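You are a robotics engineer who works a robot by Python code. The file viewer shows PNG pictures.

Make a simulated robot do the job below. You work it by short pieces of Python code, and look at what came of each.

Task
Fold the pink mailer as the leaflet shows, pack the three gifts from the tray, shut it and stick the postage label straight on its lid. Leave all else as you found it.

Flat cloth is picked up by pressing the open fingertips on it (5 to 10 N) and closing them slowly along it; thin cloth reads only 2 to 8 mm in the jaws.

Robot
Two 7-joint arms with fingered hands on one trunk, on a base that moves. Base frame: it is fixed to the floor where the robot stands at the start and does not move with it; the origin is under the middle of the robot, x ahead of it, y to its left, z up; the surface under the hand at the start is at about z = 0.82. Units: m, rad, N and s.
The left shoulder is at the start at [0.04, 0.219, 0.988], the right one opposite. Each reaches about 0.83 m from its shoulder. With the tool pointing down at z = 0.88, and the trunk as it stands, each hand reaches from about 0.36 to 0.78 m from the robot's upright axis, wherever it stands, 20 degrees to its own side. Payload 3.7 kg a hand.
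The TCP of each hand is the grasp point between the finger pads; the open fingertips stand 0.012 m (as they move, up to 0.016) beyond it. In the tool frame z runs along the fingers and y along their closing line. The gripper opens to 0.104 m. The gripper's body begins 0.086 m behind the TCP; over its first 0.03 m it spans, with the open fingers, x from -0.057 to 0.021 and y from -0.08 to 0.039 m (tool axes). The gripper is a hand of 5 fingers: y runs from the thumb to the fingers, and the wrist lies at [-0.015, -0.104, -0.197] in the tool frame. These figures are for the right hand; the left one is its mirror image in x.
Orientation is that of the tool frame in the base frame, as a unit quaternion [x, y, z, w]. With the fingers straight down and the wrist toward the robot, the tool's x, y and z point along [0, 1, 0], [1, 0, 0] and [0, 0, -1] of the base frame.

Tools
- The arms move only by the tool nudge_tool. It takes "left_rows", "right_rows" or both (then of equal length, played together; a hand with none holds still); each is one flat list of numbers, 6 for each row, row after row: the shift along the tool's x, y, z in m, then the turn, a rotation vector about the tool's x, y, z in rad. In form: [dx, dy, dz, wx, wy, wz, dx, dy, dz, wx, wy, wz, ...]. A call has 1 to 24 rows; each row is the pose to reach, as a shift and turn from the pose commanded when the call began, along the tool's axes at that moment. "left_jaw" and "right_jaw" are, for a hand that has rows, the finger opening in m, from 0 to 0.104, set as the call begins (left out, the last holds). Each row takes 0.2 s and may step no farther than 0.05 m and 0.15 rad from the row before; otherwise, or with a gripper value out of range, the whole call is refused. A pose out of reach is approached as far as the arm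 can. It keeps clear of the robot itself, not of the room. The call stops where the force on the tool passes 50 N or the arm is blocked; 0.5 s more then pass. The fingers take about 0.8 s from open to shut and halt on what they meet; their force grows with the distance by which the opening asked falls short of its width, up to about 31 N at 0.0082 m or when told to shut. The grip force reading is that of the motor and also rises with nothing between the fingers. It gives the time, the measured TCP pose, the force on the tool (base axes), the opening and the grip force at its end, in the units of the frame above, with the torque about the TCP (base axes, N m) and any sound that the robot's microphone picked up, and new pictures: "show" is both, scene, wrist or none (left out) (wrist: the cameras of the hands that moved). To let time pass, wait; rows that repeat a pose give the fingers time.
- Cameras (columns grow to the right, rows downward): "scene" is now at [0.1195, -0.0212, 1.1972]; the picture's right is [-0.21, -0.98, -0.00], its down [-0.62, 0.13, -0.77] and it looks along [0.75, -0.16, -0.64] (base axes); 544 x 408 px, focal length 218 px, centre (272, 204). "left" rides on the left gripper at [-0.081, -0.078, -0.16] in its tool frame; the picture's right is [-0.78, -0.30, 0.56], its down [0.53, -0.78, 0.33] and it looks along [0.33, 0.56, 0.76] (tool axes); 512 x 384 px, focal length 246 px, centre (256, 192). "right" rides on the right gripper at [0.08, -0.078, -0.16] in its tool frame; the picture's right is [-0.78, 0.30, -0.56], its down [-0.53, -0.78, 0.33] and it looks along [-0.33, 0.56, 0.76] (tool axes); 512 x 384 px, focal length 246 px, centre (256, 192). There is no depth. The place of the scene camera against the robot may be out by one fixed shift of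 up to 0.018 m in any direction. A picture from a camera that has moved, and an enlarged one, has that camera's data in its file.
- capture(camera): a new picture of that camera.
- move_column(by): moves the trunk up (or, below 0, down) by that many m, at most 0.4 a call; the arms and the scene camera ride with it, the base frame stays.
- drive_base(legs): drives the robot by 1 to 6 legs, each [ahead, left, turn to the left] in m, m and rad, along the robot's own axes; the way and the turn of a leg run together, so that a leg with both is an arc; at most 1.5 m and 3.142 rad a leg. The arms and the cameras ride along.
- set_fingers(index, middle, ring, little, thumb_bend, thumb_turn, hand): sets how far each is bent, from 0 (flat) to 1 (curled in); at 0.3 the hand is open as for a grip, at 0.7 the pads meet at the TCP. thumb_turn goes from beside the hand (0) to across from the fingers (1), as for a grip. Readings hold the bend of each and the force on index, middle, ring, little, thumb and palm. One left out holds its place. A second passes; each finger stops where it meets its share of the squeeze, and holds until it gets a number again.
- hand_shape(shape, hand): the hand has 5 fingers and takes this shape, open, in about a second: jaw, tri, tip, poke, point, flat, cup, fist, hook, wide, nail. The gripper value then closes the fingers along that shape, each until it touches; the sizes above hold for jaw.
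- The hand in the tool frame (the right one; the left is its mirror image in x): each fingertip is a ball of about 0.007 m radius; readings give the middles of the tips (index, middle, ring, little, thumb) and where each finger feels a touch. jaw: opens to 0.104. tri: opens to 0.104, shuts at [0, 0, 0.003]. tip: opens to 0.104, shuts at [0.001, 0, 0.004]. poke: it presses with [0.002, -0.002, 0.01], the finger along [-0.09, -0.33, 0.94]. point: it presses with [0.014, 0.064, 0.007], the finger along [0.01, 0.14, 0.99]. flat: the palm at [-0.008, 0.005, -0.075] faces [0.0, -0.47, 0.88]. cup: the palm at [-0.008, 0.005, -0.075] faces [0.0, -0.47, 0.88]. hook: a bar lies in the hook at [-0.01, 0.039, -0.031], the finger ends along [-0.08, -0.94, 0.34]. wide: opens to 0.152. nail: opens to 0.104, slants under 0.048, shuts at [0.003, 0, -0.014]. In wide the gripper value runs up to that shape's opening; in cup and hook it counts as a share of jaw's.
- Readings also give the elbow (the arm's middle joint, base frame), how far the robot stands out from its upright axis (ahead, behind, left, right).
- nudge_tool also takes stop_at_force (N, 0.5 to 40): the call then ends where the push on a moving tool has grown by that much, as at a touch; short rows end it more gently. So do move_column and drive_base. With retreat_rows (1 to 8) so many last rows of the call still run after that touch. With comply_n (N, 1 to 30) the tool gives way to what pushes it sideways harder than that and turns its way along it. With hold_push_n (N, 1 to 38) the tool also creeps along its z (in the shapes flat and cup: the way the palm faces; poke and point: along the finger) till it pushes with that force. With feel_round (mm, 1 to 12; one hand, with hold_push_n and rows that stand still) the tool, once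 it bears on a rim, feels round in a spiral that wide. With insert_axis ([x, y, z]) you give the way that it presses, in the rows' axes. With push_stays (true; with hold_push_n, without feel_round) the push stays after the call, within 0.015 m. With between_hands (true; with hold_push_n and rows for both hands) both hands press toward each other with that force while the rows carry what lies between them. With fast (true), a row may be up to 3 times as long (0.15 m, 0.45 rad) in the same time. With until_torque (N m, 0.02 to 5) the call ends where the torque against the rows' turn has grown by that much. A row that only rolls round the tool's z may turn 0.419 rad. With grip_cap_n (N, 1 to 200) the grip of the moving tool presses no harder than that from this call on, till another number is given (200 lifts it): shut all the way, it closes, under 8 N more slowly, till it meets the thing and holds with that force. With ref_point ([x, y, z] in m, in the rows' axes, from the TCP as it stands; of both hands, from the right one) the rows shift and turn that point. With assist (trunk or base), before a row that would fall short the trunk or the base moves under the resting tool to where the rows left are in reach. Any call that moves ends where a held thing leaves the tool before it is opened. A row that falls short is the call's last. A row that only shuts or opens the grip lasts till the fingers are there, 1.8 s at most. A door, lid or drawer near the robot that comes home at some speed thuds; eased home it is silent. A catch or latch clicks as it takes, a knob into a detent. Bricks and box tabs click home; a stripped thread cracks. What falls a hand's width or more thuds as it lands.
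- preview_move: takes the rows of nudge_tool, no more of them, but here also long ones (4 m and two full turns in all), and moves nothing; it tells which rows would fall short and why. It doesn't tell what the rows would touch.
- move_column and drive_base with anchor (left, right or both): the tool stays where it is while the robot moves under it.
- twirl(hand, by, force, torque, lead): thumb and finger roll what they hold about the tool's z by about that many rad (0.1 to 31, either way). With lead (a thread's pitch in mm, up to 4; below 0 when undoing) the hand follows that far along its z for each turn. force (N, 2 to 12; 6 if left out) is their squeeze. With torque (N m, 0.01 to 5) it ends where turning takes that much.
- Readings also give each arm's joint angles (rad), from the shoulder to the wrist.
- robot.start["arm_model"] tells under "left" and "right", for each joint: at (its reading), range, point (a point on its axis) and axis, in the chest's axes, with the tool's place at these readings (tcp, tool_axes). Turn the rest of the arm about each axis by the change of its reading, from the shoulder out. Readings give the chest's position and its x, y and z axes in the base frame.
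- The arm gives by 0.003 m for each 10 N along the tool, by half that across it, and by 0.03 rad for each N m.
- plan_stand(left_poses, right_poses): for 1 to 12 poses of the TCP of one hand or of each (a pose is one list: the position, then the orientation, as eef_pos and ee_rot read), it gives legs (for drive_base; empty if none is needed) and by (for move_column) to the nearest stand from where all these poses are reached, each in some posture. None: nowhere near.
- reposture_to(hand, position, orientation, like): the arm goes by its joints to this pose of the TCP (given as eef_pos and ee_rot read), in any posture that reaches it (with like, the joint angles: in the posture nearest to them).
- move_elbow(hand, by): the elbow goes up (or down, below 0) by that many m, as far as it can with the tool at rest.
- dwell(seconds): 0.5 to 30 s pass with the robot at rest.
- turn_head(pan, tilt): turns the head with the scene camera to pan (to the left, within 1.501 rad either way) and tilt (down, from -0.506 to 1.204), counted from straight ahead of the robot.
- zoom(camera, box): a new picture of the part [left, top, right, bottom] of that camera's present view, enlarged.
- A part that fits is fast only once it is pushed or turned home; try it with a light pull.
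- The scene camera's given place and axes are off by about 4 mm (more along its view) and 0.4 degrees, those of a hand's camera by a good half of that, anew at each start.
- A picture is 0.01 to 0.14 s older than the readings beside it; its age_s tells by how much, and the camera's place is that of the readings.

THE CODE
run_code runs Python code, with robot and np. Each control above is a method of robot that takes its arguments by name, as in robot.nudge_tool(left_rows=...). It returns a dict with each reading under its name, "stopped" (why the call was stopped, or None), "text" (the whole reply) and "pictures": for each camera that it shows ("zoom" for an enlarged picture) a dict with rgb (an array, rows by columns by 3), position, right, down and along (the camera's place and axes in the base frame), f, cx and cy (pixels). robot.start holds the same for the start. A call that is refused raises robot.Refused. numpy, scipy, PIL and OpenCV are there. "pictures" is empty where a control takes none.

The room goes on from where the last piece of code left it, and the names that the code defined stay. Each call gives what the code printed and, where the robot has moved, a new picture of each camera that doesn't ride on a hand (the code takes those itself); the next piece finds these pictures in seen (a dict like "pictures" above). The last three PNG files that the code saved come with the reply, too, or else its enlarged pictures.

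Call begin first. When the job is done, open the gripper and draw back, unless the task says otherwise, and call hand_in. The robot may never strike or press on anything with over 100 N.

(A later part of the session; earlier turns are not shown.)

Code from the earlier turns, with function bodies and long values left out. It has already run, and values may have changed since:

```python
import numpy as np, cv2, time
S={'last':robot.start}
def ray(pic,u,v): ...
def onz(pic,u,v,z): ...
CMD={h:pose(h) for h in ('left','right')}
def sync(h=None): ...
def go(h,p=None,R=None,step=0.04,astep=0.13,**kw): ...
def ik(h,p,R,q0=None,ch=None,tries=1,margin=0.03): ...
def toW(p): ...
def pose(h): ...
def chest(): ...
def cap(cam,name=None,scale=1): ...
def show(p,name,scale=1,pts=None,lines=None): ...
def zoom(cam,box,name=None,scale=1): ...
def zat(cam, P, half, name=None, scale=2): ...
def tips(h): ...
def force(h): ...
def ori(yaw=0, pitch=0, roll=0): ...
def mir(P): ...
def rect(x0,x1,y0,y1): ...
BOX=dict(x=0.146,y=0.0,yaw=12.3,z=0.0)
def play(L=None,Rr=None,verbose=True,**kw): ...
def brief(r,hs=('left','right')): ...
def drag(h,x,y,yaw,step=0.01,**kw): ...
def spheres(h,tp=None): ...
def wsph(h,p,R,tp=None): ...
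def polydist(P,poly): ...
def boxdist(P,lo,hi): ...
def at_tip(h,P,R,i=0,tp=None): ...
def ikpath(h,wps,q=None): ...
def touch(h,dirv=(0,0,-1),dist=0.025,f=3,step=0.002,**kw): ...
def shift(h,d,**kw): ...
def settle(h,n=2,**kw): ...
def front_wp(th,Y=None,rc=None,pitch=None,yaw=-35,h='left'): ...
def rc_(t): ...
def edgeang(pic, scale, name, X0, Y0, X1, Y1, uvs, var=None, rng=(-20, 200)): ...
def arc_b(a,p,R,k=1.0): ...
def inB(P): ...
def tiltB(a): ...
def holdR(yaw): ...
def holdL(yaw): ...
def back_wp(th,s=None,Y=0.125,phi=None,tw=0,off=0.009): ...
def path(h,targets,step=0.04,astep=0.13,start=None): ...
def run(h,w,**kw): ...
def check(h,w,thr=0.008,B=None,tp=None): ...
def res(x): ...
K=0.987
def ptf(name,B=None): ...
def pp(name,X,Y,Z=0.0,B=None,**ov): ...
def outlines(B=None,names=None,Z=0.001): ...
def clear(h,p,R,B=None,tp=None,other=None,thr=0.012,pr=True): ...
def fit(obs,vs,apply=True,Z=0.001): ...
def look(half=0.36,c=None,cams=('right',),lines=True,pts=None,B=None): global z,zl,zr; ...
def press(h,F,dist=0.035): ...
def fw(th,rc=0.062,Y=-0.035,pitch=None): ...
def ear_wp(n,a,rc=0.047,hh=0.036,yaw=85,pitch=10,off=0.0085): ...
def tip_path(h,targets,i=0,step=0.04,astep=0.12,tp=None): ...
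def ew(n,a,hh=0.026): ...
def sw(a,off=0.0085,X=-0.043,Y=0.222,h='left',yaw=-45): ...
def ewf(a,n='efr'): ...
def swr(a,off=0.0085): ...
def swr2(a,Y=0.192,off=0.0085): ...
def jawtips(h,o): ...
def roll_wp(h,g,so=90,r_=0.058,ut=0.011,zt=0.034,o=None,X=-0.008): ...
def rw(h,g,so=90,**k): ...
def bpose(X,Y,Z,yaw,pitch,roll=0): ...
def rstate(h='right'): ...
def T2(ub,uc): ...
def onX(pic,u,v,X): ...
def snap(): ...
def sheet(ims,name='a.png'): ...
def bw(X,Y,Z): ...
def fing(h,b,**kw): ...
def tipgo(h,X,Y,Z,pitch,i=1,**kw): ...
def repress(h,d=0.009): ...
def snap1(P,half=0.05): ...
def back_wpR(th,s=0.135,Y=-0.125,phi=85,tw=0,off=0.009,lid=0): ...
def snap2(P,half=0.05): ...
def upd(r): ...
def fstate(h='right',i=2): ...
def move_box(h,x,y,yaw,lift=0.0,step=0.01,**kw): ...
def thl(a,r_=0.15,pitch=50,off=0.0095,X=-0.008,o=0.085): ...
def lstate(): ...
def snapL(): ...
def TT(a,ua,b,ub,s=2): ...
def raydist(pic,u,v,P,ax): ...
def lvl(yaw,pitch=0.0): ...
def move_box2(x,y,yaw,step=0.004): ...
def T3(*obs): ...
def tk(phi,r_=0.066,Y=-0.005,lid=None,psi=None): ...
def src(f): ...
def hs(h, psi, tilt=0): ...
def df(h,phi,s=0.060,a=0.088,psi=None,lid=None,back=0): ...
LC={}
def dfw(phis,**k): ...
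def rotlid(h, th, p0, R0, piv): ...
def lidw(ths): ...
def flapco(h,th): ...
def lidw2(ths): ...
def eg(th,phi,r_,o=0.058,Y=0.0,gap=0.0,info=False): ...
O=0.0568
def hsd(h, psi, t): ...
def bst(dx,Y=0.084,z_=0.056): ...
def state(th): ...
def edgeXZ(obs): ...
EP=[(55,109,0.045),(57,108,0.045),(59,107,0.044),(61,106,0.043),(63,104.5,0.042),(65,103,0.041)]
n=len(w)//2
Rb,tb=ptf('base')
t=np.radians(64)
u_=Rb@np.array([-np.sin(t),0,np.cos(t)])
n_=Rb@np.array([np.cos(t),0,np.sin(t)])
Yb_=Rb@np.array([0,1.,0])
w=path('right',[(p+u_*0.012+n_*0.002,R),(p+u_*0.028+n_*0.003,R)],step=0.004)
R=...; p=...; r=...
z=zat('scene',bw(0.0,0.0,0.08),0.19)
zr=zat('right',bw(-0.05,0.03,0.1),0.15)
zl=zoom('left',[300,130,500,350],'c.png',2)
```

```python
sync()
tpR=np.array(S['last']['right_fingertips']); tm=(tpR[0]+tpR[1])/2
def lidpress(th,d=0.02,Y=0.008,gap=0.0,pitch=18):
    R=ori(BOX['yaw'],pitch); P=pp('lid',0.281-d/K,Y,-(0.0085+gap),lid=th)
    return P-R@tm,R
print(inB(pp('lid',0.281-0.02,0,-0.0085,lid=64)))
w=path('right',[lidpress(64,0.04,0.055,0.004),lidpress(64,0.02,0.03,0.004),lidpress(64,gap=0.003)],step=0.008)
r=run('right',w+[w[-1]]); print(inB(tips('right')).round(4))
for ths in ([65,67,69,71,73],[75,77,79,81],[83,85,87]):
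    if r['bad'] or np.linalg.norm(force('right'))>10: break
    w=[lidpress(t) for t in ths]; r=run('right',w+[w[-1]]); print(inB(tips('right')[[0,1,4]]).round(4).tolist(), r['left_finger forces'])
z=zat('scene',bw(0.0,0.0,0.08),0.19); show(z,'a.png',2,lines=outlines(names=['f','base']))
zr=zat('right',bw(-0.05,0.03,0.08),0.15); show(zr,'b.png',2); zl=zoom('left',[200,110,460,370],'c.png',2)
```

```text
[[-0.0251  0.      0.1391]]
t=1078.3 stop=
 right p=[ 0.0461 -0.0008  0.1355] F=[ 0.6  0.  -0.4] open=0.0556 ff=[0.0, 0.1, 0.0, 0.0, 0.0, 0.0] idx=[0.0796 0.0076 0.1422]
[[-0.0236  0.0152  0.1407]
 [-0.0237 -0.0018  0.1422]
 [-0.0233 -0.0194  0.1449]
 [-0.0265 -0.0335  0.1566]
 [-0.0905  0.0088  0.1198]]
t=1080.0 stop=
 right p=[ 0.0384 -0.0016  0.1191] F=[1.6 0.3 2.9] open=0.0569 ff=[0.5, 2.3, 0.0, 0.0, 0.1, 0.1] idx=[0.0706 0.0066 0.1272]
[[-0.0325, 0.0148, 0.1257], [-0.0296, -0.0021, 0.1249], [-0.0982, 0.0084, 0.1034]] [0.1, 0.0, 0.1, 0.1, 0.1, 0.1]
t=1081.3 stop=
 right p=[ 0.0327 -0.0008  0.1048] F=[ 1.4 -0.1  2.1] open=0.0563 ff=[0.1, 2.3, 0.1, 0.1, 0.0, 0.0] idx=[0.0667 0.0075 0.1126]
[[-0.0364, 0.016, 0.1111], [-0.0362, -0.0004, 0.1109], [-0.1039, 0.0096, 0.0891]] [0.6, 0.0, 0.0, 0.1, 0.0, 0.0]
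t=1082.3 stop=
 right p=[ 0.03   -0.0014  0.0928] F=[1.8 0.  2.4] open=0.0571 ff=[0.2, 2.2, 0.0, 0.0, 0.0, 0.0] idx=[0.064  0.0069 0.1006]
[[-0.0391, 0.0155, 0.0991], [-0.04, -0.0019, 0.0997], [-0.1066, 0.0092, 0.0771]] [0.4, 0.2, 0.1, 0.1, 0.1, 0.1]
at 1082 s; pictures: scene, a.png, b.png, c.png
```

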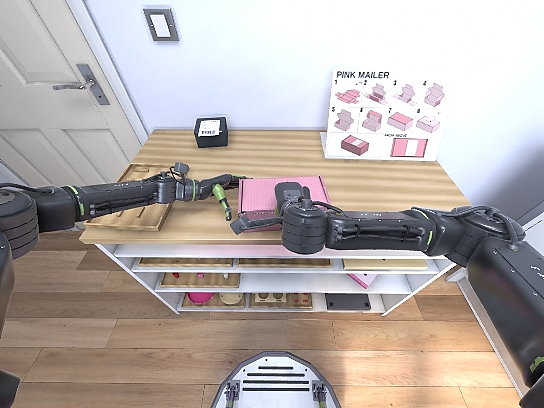

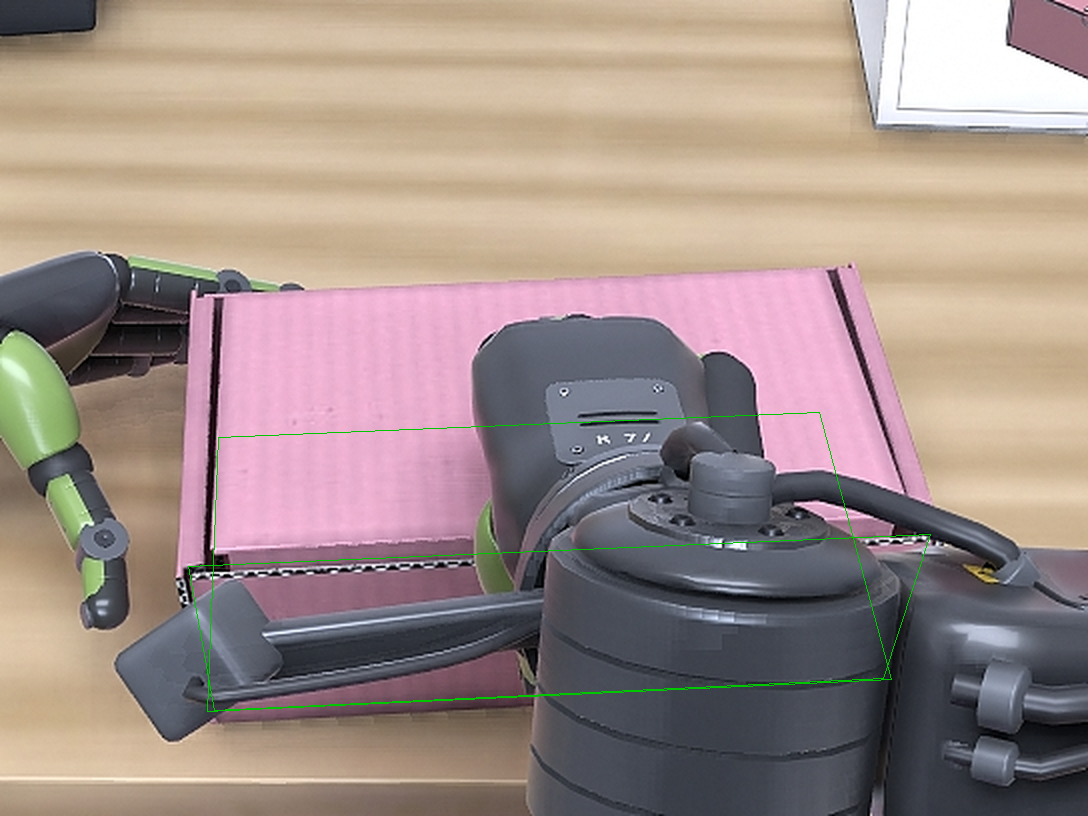

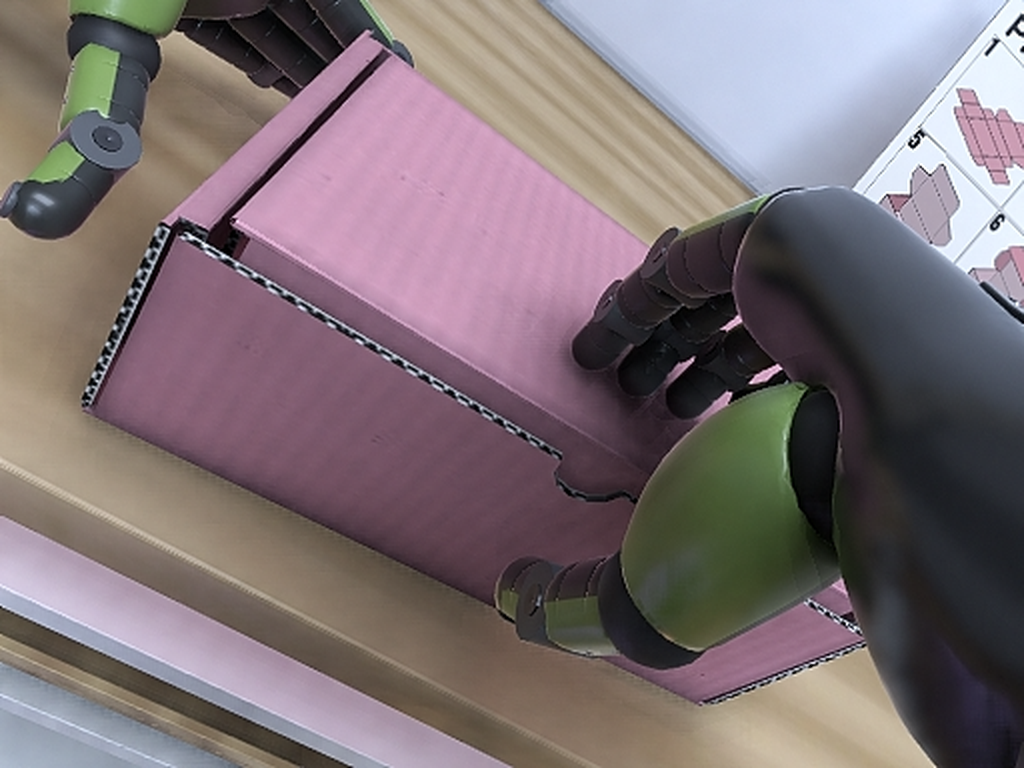

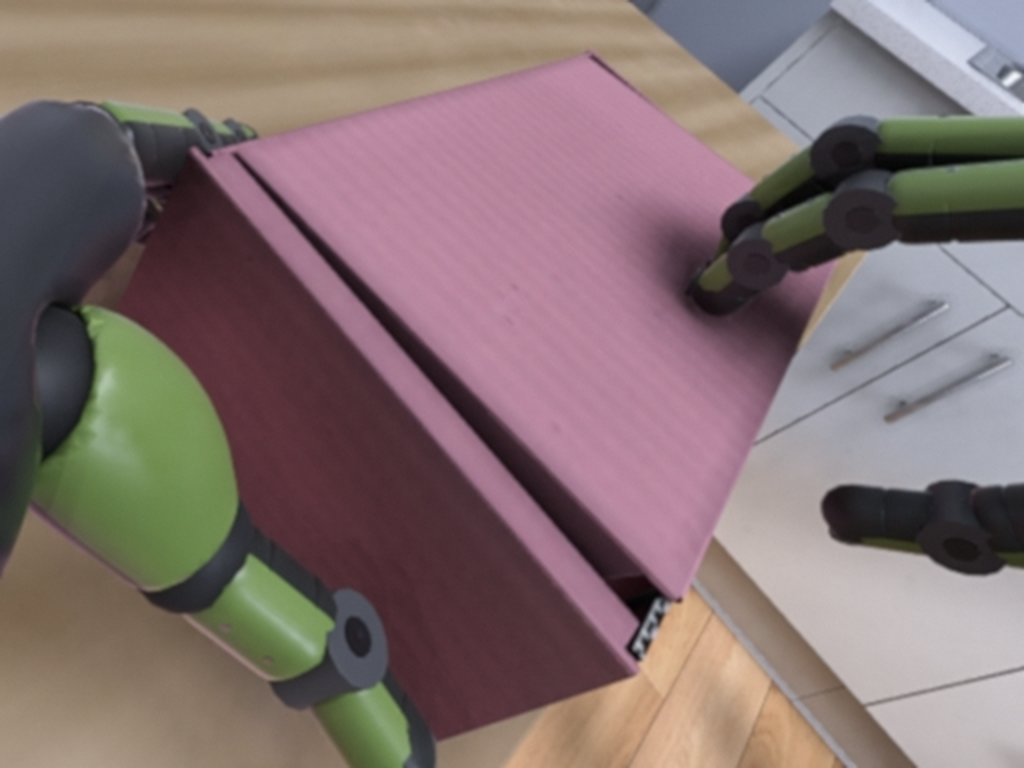

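```python
for k in range(8):
    r=shift('right',[0,0,-0.002],verbose=False); r=settle('right',1,verbose=False)
    print(inB(tips('right')[:3]).round(4).tolist(), force('right').round(1), r['right_finger forces'])
    if r['bad'] or force('right')[2]>7: break
zr=zat('right',bw(-0.05,0.03,0.08),0.15); show(zr,'b.png',2); zl=zoom('left',[200,110,460,370],'c.png',2)
```

```text
[[-0.0385, 0.016, 0.0983], [-0.0392, -0.0006, 0.0971], [-0.0387, -0.0184, 0.1015]] [0.4 0.8 3.7] [0.1, 2.9, 0.0, 0.0, 0.1, 0.1]
[[-0.0385, 0.0134, 0.0955], [-0.0391, -0.0035, 0.0949], [-0.0387, -0.021, 0.0987]] [0.  0.1 0.9] [0.1, 1.3, 0.0, 0.0, 0.0, 0.1]
[[-0.0383, 0.0145, 0.0949], [-0.0371, -0.0022, 0.0948], [-0.0386, -0.0199, 0.098]] [-1.  -0.5  3.7] [0.1, 2.8, 0.0, 0.0, 0.1, 0.0]
[[-0.0388, 0.0155, 0.0914], [-0.0376, -0.0012, 0.0913], [-0.0391, -0.0189, 0.0945]] [ 1.2 -0.6  2.4] [0.0, 1.8, 0.1, 0.0, 0.0, 0.1]
[[-0.0384, 0.0164, 0.0904], [-0.0372, -0.0003, 0.0903], [-0.0387, -0.018, 0.0935]] [0.2 0.8 2.4] [0.0, 1.9, 0.1, 0.0, 0.0, 0.0]
[[-0.0388, 0.0145, 0.0883], [-0.0386, -0.0026, 0.0893], [-0.0391, -0.0199, 0.0913]] [1.3 0.3 2.8] [0.2, 2.6, 0.0, 0.0, 0.0, 0.0]
[[-0.0386, 0.0145, 0.0887], [-0.0381, -0.0031, 0.0879], [-0.039, -0.0199, 0.0919]] [-0.8  0.2  7.2] [0.0, 7.1, 0.1, 0.0, 0.0, 0.0]
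at 1090 s; pictures: scene, b.png, c.png
```

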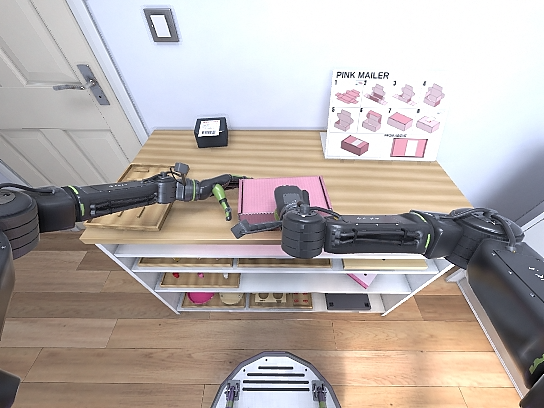

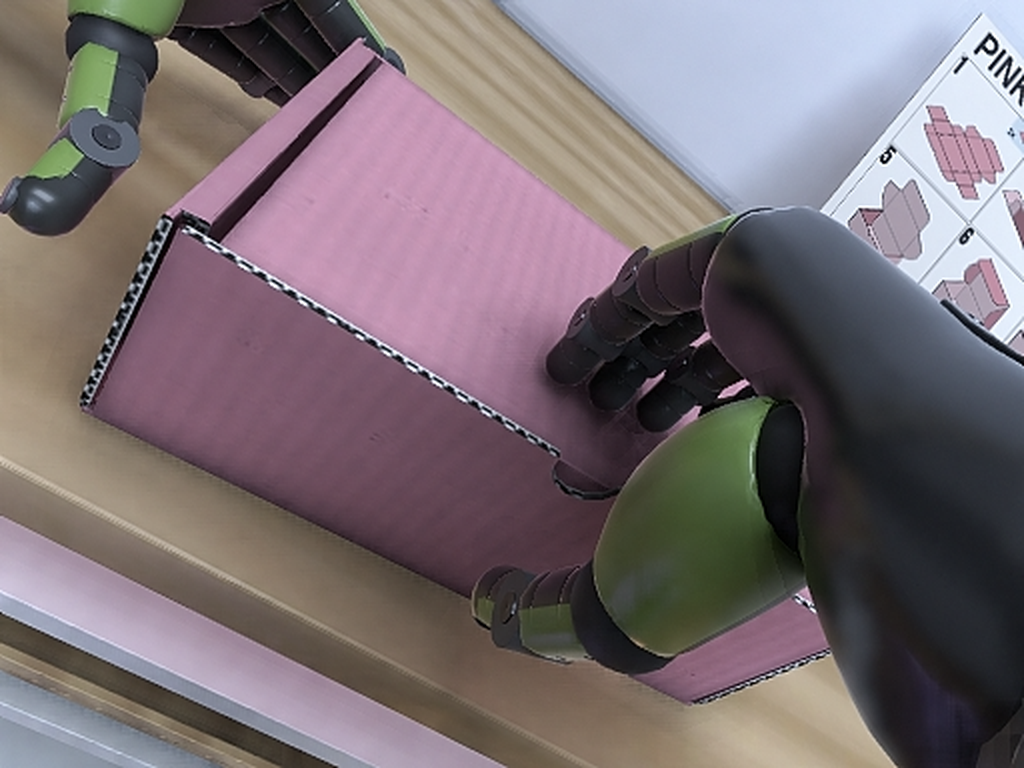

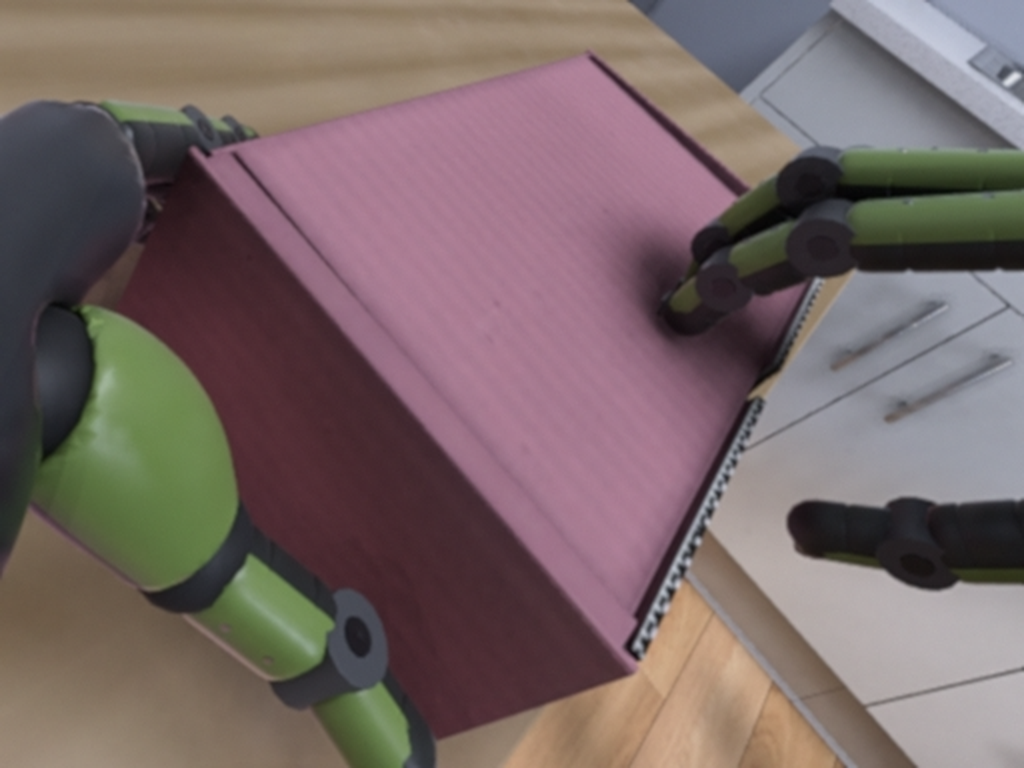

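```python
BOX.update(lid=91,tuck=89)
r=shift('right',[0,0,0.012],step=0.003); r=shift('right',[0,0,0.05],step=0.015)
p,R=CMD['left']
w=path('left',[(p+[0.012,0.01,0.002],R),(p+[0.016,0.07,0.02],R),(p+[0.016,0.12,0.07],R)],step=0.012)
if not r['bad']: r=run('left',w)
if not r['bad']:
    w=path('right',[([0.09,-0.2,0.2],ori(20,30))]); check('right',w); r=run('right',w)
r=upd(robot.dwell(seconds=3))
z=zat('scene',bw(0.0,0.0,0.06),0.17); show(z,'a.png',2)
zr=cap('right'); show(zr,'b.png',2); zl=cap('left'); show(zl,'c.png',2)
```

```text
t=1091.0 stop=
 right p=[ 0.0296 -0.0021  0.0908] F=[-0.4 -0.3  0.5] open=0.0562 ff=[0.0, 0.1, 0.0, 0.1, 0.0, 0.0] idx=[0.0637 0.0062 0.0986]
t=1092.2 stop=
 right p=[ 0.0303 -0.0014  0.1402] F=[ 0.3  0.2 -0.1] open=0.0562 ff=[0.0, 0.1, 0.0, 0.0, 0.0, 0.0] idx=[0.0643 0.0069 0.148 ]
t=1095.3 stop=
 left p=[0.127  0.2213 0.1144] F=[-0.3 -0.4 -0.2] open=0.1434 ff=[0.0, 0.1, 0.0, 0.0, 0.0, 0.1] idx=[0.197  0.1962 0.1246]
every row is in reach
t=1097.7 stop=
 right p=[ 0.0874 -0.2008  0.2015] F=[-0.4  0.6  0.6] open=0.0562 ff=[0.0, 0.1, 0.1, 0.0, 0.0, 0.0] idx=[ 0.1156 -0.1843  0.2162]
at 1101 s; pictures: scene, a.png, b.png, c.png
```

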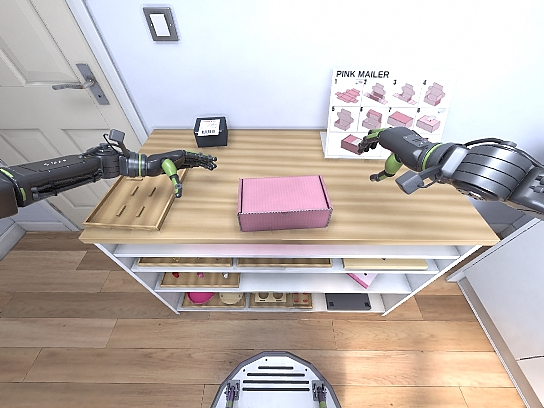

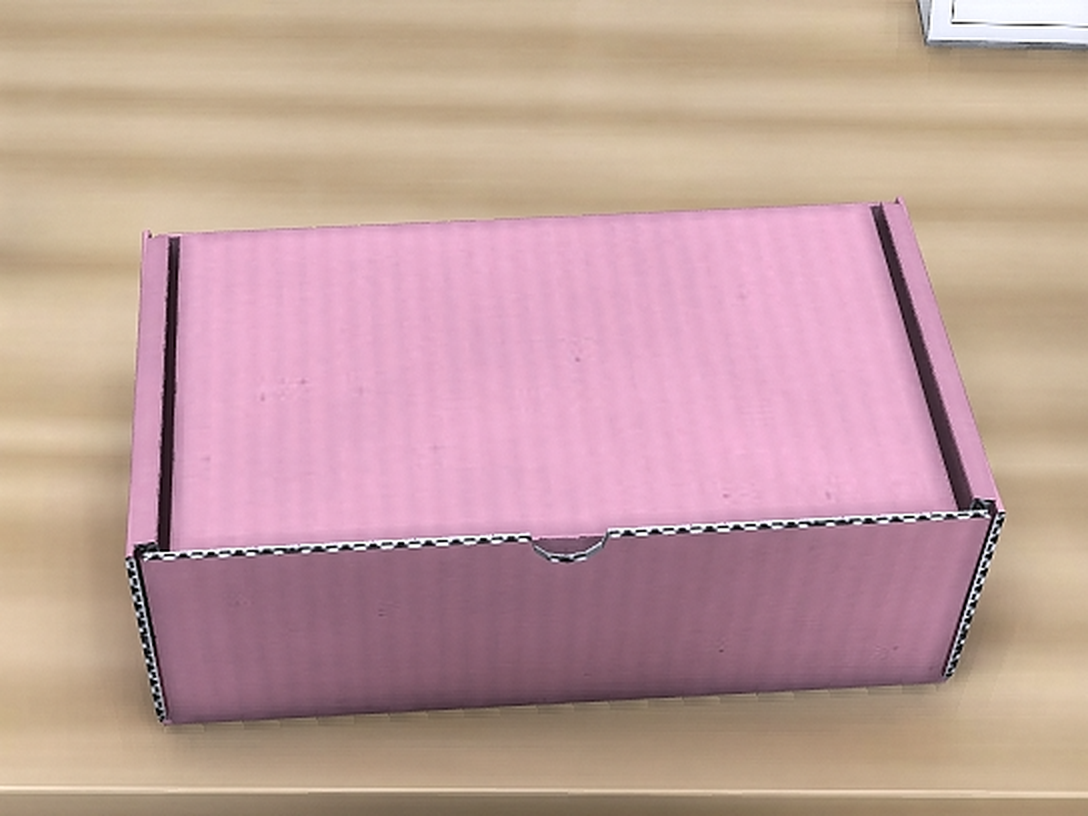

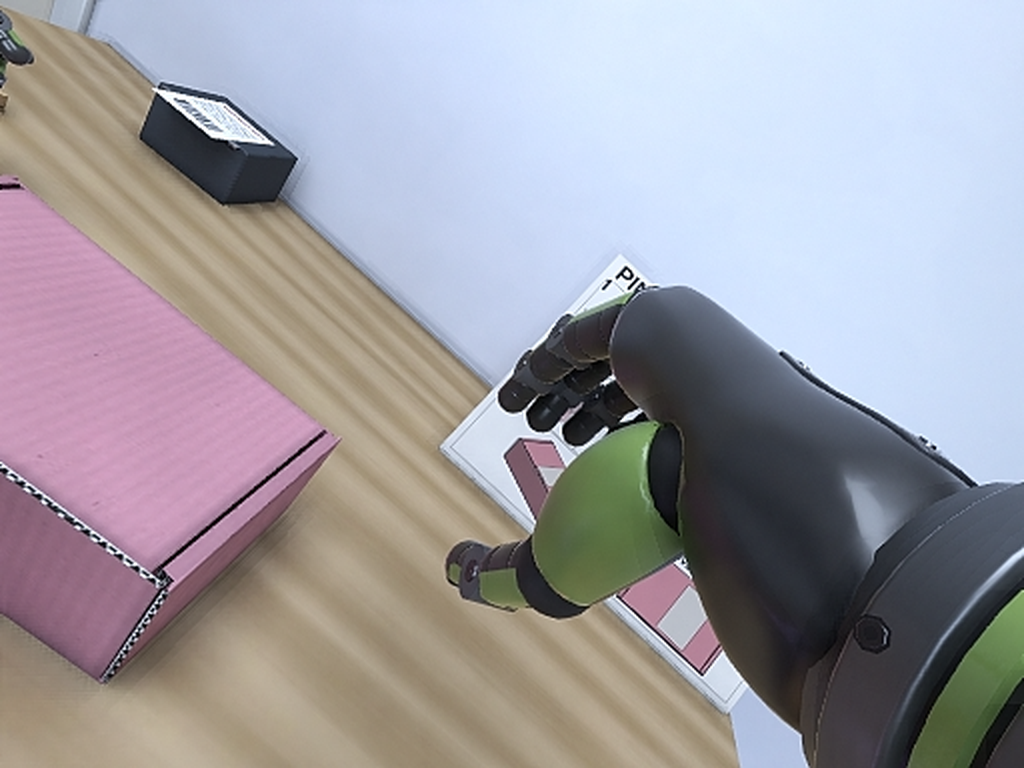

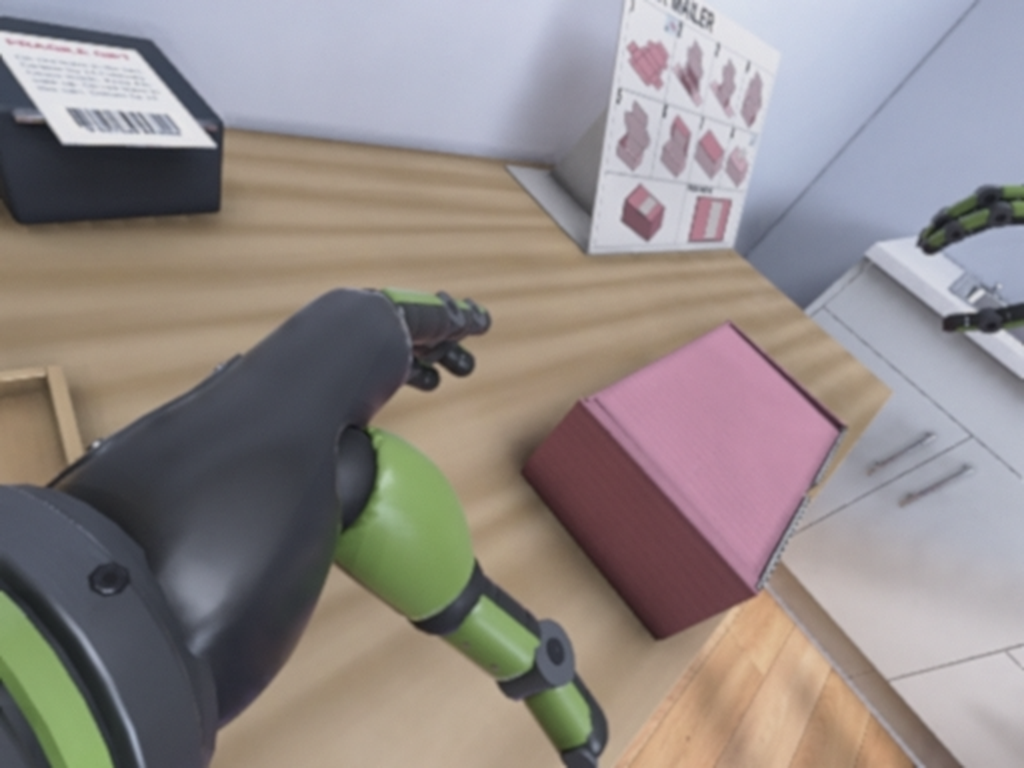

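```python
r=upd(robot.hand_shape(shape='jaw',hand='left')); sync('left')
print([l for l in r['text'].split('\n') if l.startswith(('stands out','robot x','trunk','chest'))])
w=path('right',[([0.2,-0.33,0.17],ori(10,45))]); check('right',w); r=run('right',w+[w[-1]])
zr=cap('right'); show(zr,'b.png',2)
print(chest()[0])
```

```text
['trunk travel left (down, up): [-0.389, 0.082]', 'robot x, y, heading: [-0.0941, -0.302, 0.163]', 'stands out: [0.657, 0.352, 0.515, 0.581]', 'chest position: [-0.0939, -0.3036, 1.1485]', 'chest axes: [[0.9867, 0.1625, -0.0021], [-0.1625, 0.9867, 0.0], [0.0021, 0.0004, 1.0]]']
every row is in reach
t=1103.4 stop=
 right p=[ 0.2013 -0.3316  0.1702] F=[-0.1 -0.6  0.7] open=0.0562 ff=[0.0, 0.0, 0.0, 0.0, 0.0, 0.0] idx=[ 0.2271 -0.3209  0.1927]
[-0.438   0.0048  0.3311]
at 1103 s; pictures: scene, b.png
```

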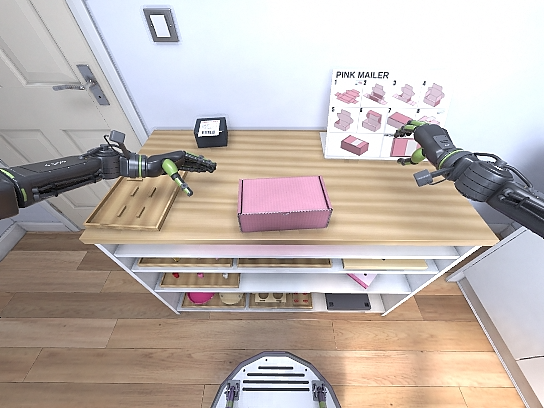

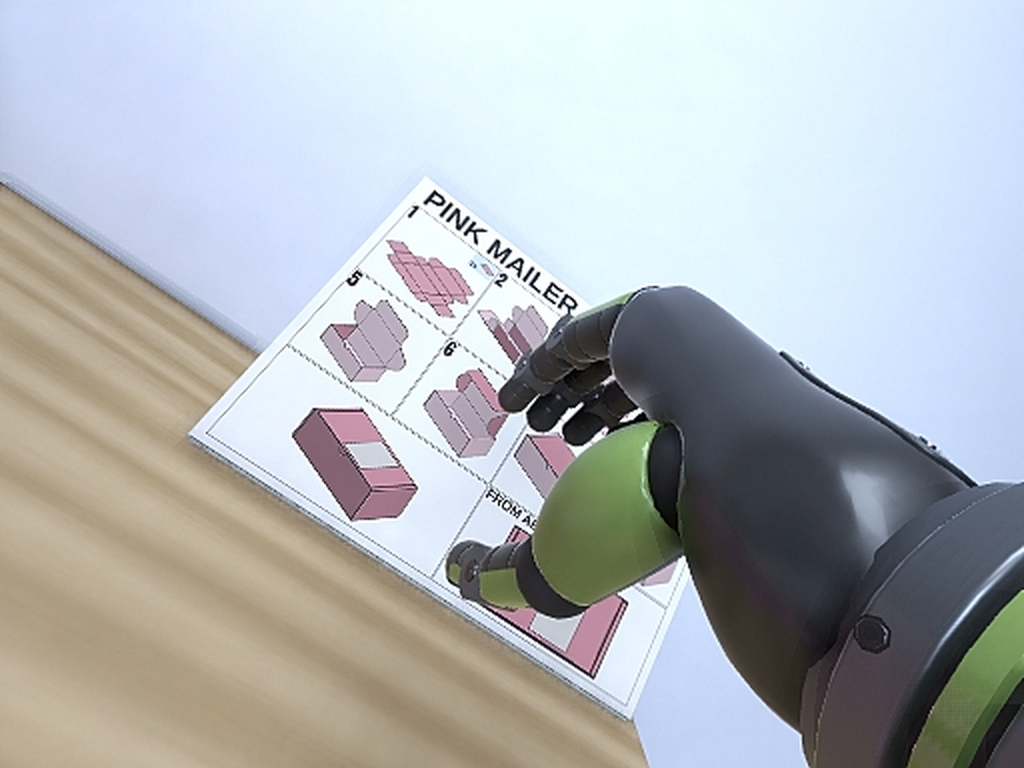

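```python
w=path('right',[([0.14,-0.44,0.10],ori(5,20))]); check('right',w); r=run('right',w+[w[-1]])
zr=zat('right',[0.39,-0.39,0.11],0.16); show(zr,'b.png',2)
z=zoom('scene',[325,95,450,165],'a.png',2)
```

```text
every row is in reach
t=1105.4 stop=
 right p=[ 0.1382 -0.439   0.1008] F=[-0.3 -0.7 -0.4] open=0.0562 ff=[0.0, 0.0, 0.0, 0.0, 0.1, 0.0] idx=[ 0.1718 -0.43    0.1098]
at 1105 s; pictures: scene, b.png, a.png
```

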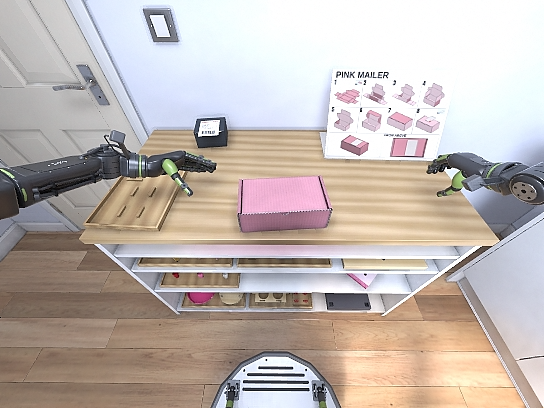

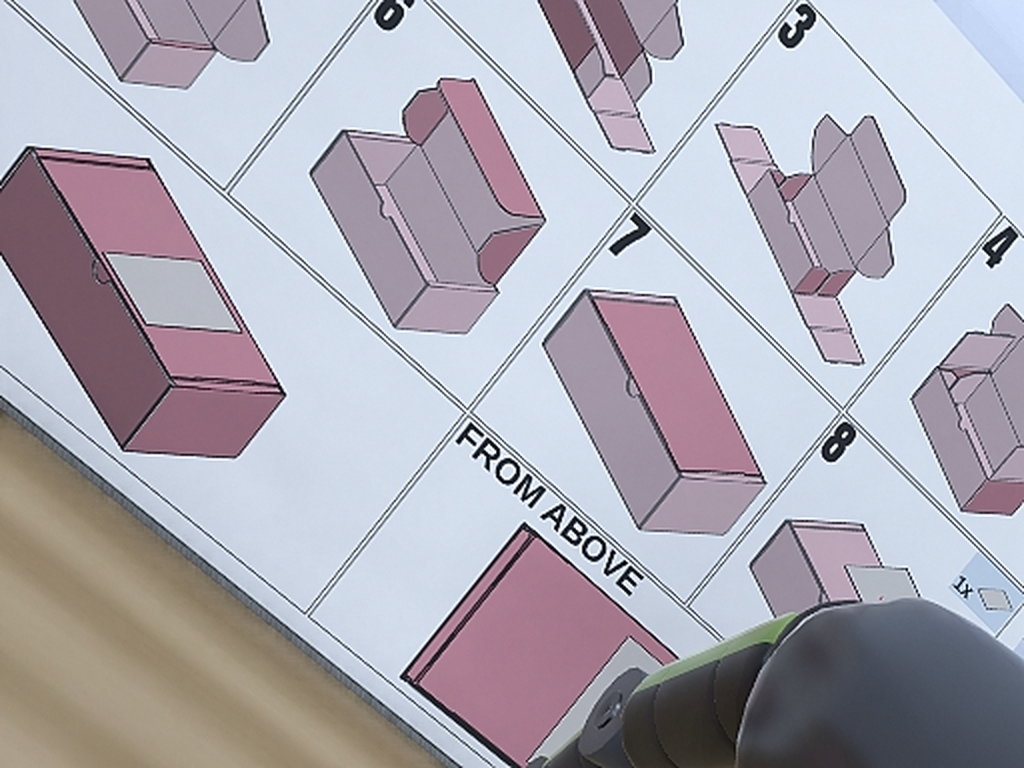

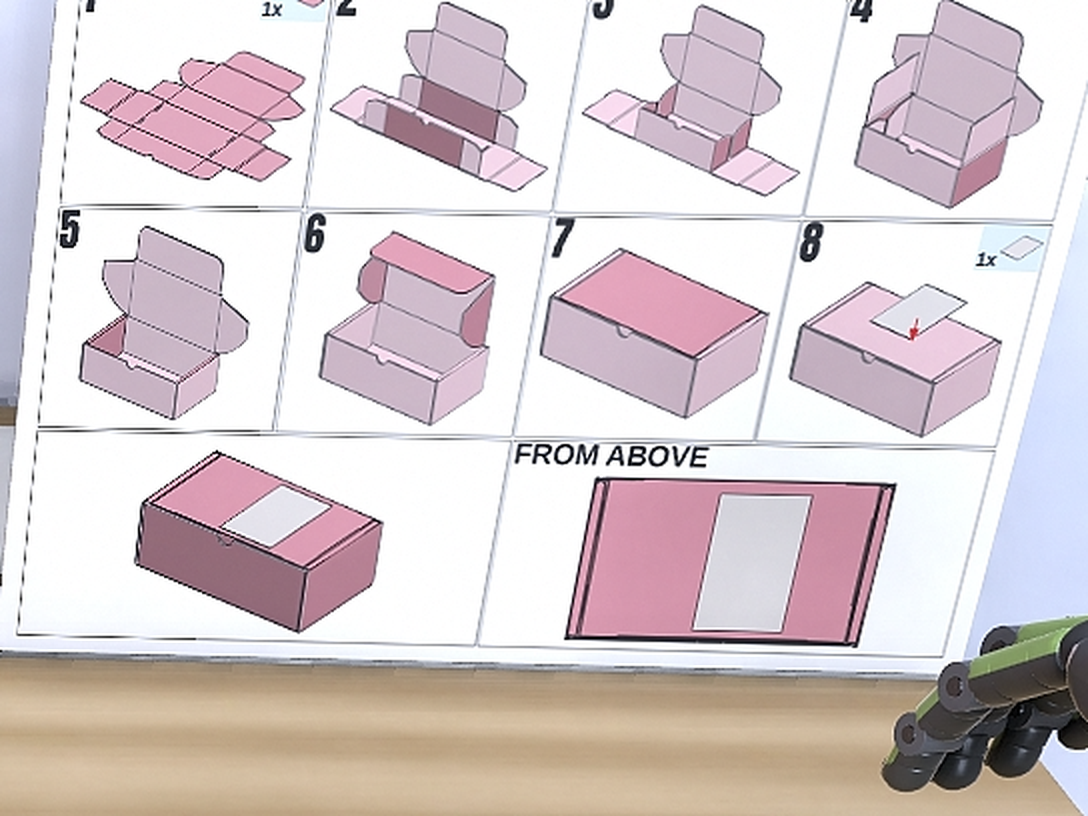

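```python
import cv2
Hm=cv2.getPerspectiveTransform(np.float32([(597,478),(895,484),(856,646),(566,639)]),np.float32([(0.0685,0.1255),(0.0685,-0.1255),(-0.0685,-0.1255),(-0.0685,0.1255)]))
Lq=cv2.perspectiveTransform(np.float32([[(722,493),(812,495),(782,633),(694,630)]]),Hm)[0]; print(Lq.round(4),Lq.mean(0))
LN=(LC['NL']+LC['NR'])/2; LF=(LC['FL']+LC['FR'])/2; Ld=(LF-LN)/np.linalg.norm(LF-LN); Lyaw=np.degrees(np.arctan2(Ld[1],Ld[0])); print(LN,LF,Lyaw)
c,C=chest()
qs=np.array([1.34,0.28,-1.59,2.1,-0.39,-1.79,1.5])
for dx,dy,dz in [(0,0,0),(0.06,0,0),(0.1,0,0),(0.06,0,-0.08),(0.1,0,-0.05)]:
    ch=(c+[dx,dy,dz],C); print('stand',dx,dy,dz)
    for nm,p,R in [('pick',LN+Ld*0.012,ori(Lyaw,62)),('mid',[0.25,0.2,0.2],ori(5,70)),('place',bw(-0.045,-0.022,0.10),ori(4,75))]:
        e,q,el=ik('left',p,R,q0=qs,ch=ch); print('  ',nm,'e %.4f'%e,q.round(2),el.round(2))
print(S['last']['left_joint angles'])
```

```text
[[ 0.0582  0.0175]
 [ 0.0581 -0.0584]
 [-0.0588 -0.0596]
 [-0.058   0.0165]] [-0.0001 -0.021 ]
[0.4114 0.2687 0.0742] [0.5239 0.2823 0.0747] 6.89400450945792
stand 0 0 0
   pick e 0.0535 [ 1.2   0.11 -1.19  0.11 -1.76 -0.49  2.94] [-0.11  0.28  0.21]
   mid e 0.0001 [ 1.27  0.68 -1.66  1.57 -0.72 -1.15  2.03] [-0.15  0.41  0.25]
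   place e 0.0000 [ 1.03  0.1  -1.94  1.62 -0.91 -1.89  1.82] [-0.13  0.24  0.16]
stand 0.06 0 0
   pick e 0.0000 [ 1.16  0.3  -1.71  0.52 -0.99 -0.71  2.64] [-0.06  0.3   0.21]
   mid e 0.0000 [ 1.26  0.78 -1.7   1.83 -0.72 -1.3   1.96] [-0.12  0.44  0.26]
   place e 0.0001 [ 0.91  0.12 -1.93  1.76 -1.07 -1.97  1.67] [-0.09  0.24  0.13]
stand 0.1 0 0
   pick e 0.0001 [ 1.15  0.49 -1.69  0.92 -0.87 -0.86  2.42] [-0.04  0.36  0.21]
   mid e 0.0000 [ 1.25  0.84 -1.74  1.98 -0.74 -1.39  1.92] [-0.09  0.45  0.26]
   place e 0.0000 [ 0.78  0.13 -1.89  1.83 -1.24 -1.96  1.54] [-0.08  0.25  0.1 ]
stand 0.06 0 -0.08
   pick e 0.0000 [ 1.27  0.47 -1.59  0.87 -0.78 -0.7   2.28] [-0.06  0.35  0.16]
   mid e 0.0000 [ 1.37  0.83 -1.59  1.94 -0.54 -1.25  1.8 ] [-0.12  0.45  0.21]
   place e 0.0001 [ 1.01  0.13 -1.82  1.96 -1.03 -1.97  1.46] [-0.08  0.25  0.08]
stand 0.1 0 -0.05
   pick e 0.0000 [ 1.22  0.57 -1.64  1.09 -0.76 -0.84  2.26] [-0.04  0.38  0.18]
   mid e 0.0000 [ 1.32  0.88 -1.66  2.06 -0.63 -1.36  1.82] [-0.09  0.46  0.23]
   place e 0.0001 [ 0.85  0.13 -1.84  1.97 -1.21 -1.97  1.41] [-0.07  0.25  0.07]
[1.541, 0.833, -2.049, 1.047, 0.072, 0.96, 2.545]
at 1105 s; pictures: none, as the robot has not moved
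```

```python
f=cap('scene')
for zz in (-0.82,-0.6,-0.5): print(onz(f,272,353,zz))
w=path('left',[([0.14,0.24,0.17],hs('left',10)),([0.2,0.24,0.17],ori(-10,55)),([0.24,0.245,0.15],ori(Lyaw,60))])
check('left',w,tp=jawtips('left',0.04))
q=np.array(S['last']['left_joint angles'])
for i,(p,R) in enumerate(w):
    e,q,el=ik('left',p,R,q0=q)
    if i%4==0 or i==len(w)-1: print(p.round(3),'e %.4f'%e,q.round(2))
r=run('left',w+[w[-1]],left_jaw=0.04); print(r['left_joint angles'])
zl=cap('left'); show(zl,'c.png',2,pts=list(LC.values()))
```

```text
[-0.1601  0.0225 -0.82  ]
[-0.1867  0.0222 -0.6   ]
[-0.1988  0.022  -0.5   ]
every row is in reach
[0.13  0.223 0.125] e 0.0000 [ 1.51  0.89 -2.    1.12  0.15  0.88  2.53]
[0.138 0.237 0.161] e 0.0001 [ 1.26  1.1  -1.69  1.45  0.59  0.53  2.29]
[0.154 0.24  0.17 ] e 0.0001 [ 1.03  1.13 -1.33  1.62  0.82  0.2   1.7 ]
[0.172 0.24  0.17 ] e 0.0000 [ 0.63  0.98 -0.7   1.73  0.58 -0.2   1.26]
[0.191 0.24  0.17 ] e 0.0000 [ 0.54  0.81 -0.55  1.79  0.1  -0.4   1.07]
[0.227 0.243 0.157] e 0.0001 [ 0.47  0.46 -0.39  1.69 -0.47 -0.51  0.97]
[0.24  0.245 0.15 ] e 0.0001 [ 0.46  0.31 -0.32  1.61 -0.67 -0.51  1.  ]
t=1111.1 stop=
 left p=[0.24   0.2455 0.1519] F=[-0.5 -0.   0. ] open=0.0405 ff=[0.0, 0.0, 0.0, 0.0, 0.0, 0.0] idx=[0.258  0.2416 0.173 ]
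[0.463, 0.325, -0.326, 1.618, -0.654, -0.513, 1.0]
at 1111 s; pictures: scene, c.png
```

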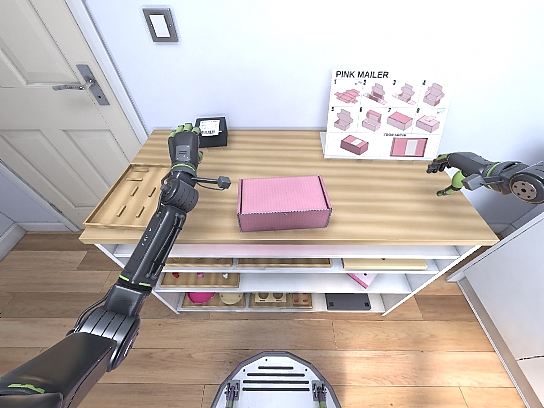

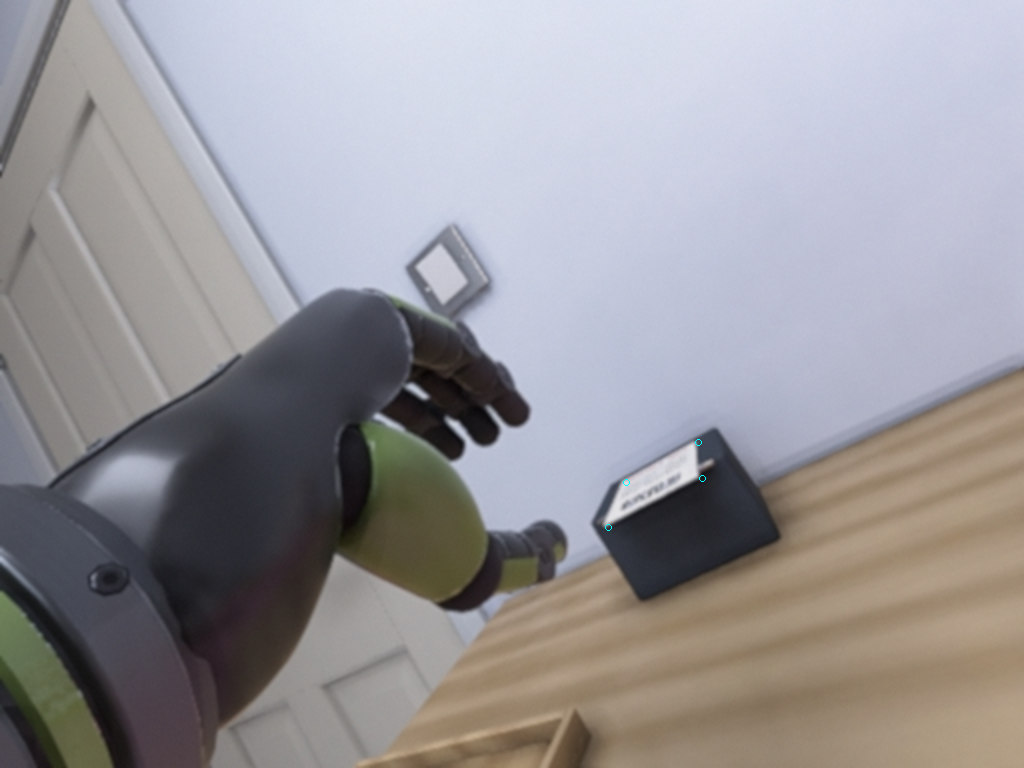

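```python
r=upd(robot.move_elbow(hand='left',by=0.19)); sync(); brief(r,['left']); print(r['left_joint angles'], toW(r['left_elbow']) if 'left_elbow' in r else [k for k in r if 'elbow' in k], toW(r['right_elbow']))
if toW(r['left_elbow'])[2]>0.15 and toW(r['right_elbow'])[2]>0.12:
    r=upd(robot.drive_base(legs=[[0.10,0,0]])); sync(); brief(r,['left','right']); print(chest()[0])
zl=cap('left'); show(zl,'c.png',2,pts=list(LC.values()))
```

```text
t=1113.3 stop=
 left p=[0.2407 0.2464 0.151 ] F=[ 0.4  0.2 -0.7] open=0.0405 ff=[0.0, 0.0, 0.0, 0.0, 0.0, 0.0] idx=[0.2586 0.2426 0.1722]
[1.232, 0.782, -1.653, 1.613, -0.59, -1.07, 1.998] [-0.1798  0.4379  0.2556] [-0.3099 -0.5195  0.3187]
t=1115.0 stop=
 left p=[0.3422 0.2476 0.1496] F=[ 0.3 -0.5  0.7] open=0.0405 ff=[0.1, 0.0, 0.0, 0.0, 0.1, 0.0] idx=[0.3602 0.2438 0.1707]
 right p=[ 0.241  -0.4385  0.0995] F=[-0.3 -0.2 -0.2] open=0.0562 ff=[0.0, 0.1, 0.1, 0.0, 0.0, 0.1] idx=[ 0.2745 -0.4294  0.1084]
[-0.335   0.0036  0.3336]
at 1115 s; pictures: scene, c.png
```

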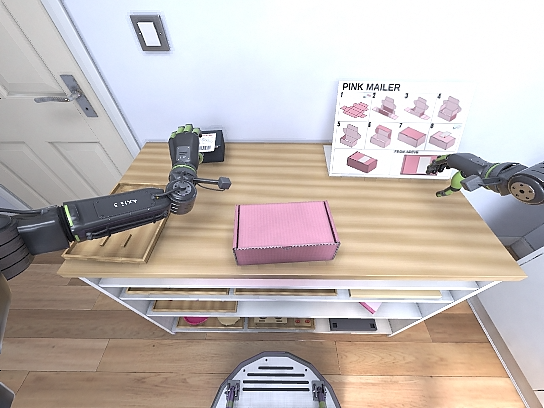

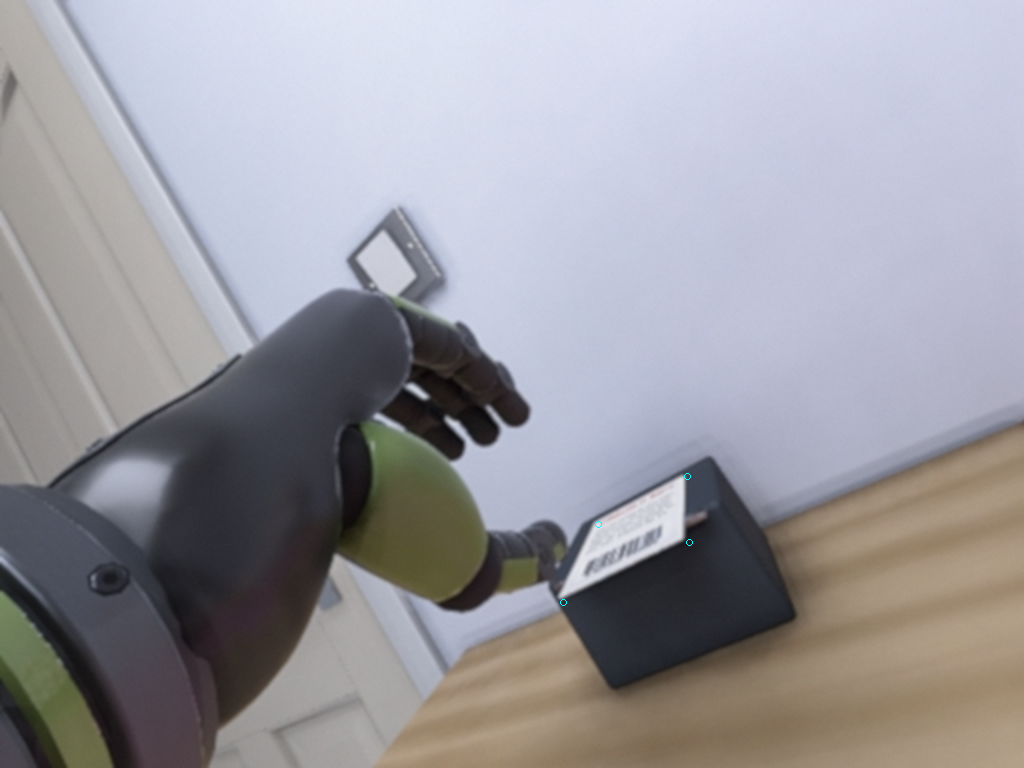

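```python
w=path('right',[([0.2,-0.36,0.17],ori(10,45)),([0.2,-0.26,0.17],hs('right',15)),([0.27,-0.14,0.14],hs('right',15))])
check('right',w)
q=np.array(S['last']['right_joint angles']); print(q)
for i,(p,R) in enumerate(w):
    e,q,el=ik('right',p,R,q0=q)
    if i%4==0 or i==len(w)-1: print(p.round(3),'e %.4f'%e,q.round(2),el.round(2))
LBl2=zoom('left',[265,215,405,320],'c.png',2)
LBs2=zat('scene',[0.46,0.27,0.07],0.11,'a.png',2)
```

```text
every row is in reach
[ 1.382  1.353 -1.609  1.581  1.173 -0.379  0.414]
[ 0.231 -0.419  0.117] e 0.0001 [ 1.32  1.42 -1.56  1.71  0.85 -0.3   0.72] [-0.22 -0.52  0.32]
[ 0.2   -0.352  0.17 ] e 0.0001 [ 0.91  1.53 -1.22  1.99 -0.51 -0.28  2.11] [-0.26 -0.53  0.32]
[ 0.2   -0.322  0.17 ] e 0.0001 [ 0.39  1.43 -0.62  1.87 -0.85  0.02  2.84] [-0.25 -0.53  0.29]
[ 0.2   -0.291  0.17 ] e 0.0000 [ 0.25  1.22 -0.38  1.73 -0.63  0.32  2.92] [-0.24 -0.51  0.23]
[ 0.2  -0.26  0.17] e 0.0000 [ 0.3   1.07 -0.44  1.61 -0.33  0.48  2.97] [-0.23 -0.49  0.19]
[ 0.27 -0.14  0.14] e 0.0000 [ 0.63  0.77 -0.78  1.46 -0.45  0.29  2.97] [-0.14 -0.42  0.15]
at 1115 s; pictures: scene, c.png, a.png
```

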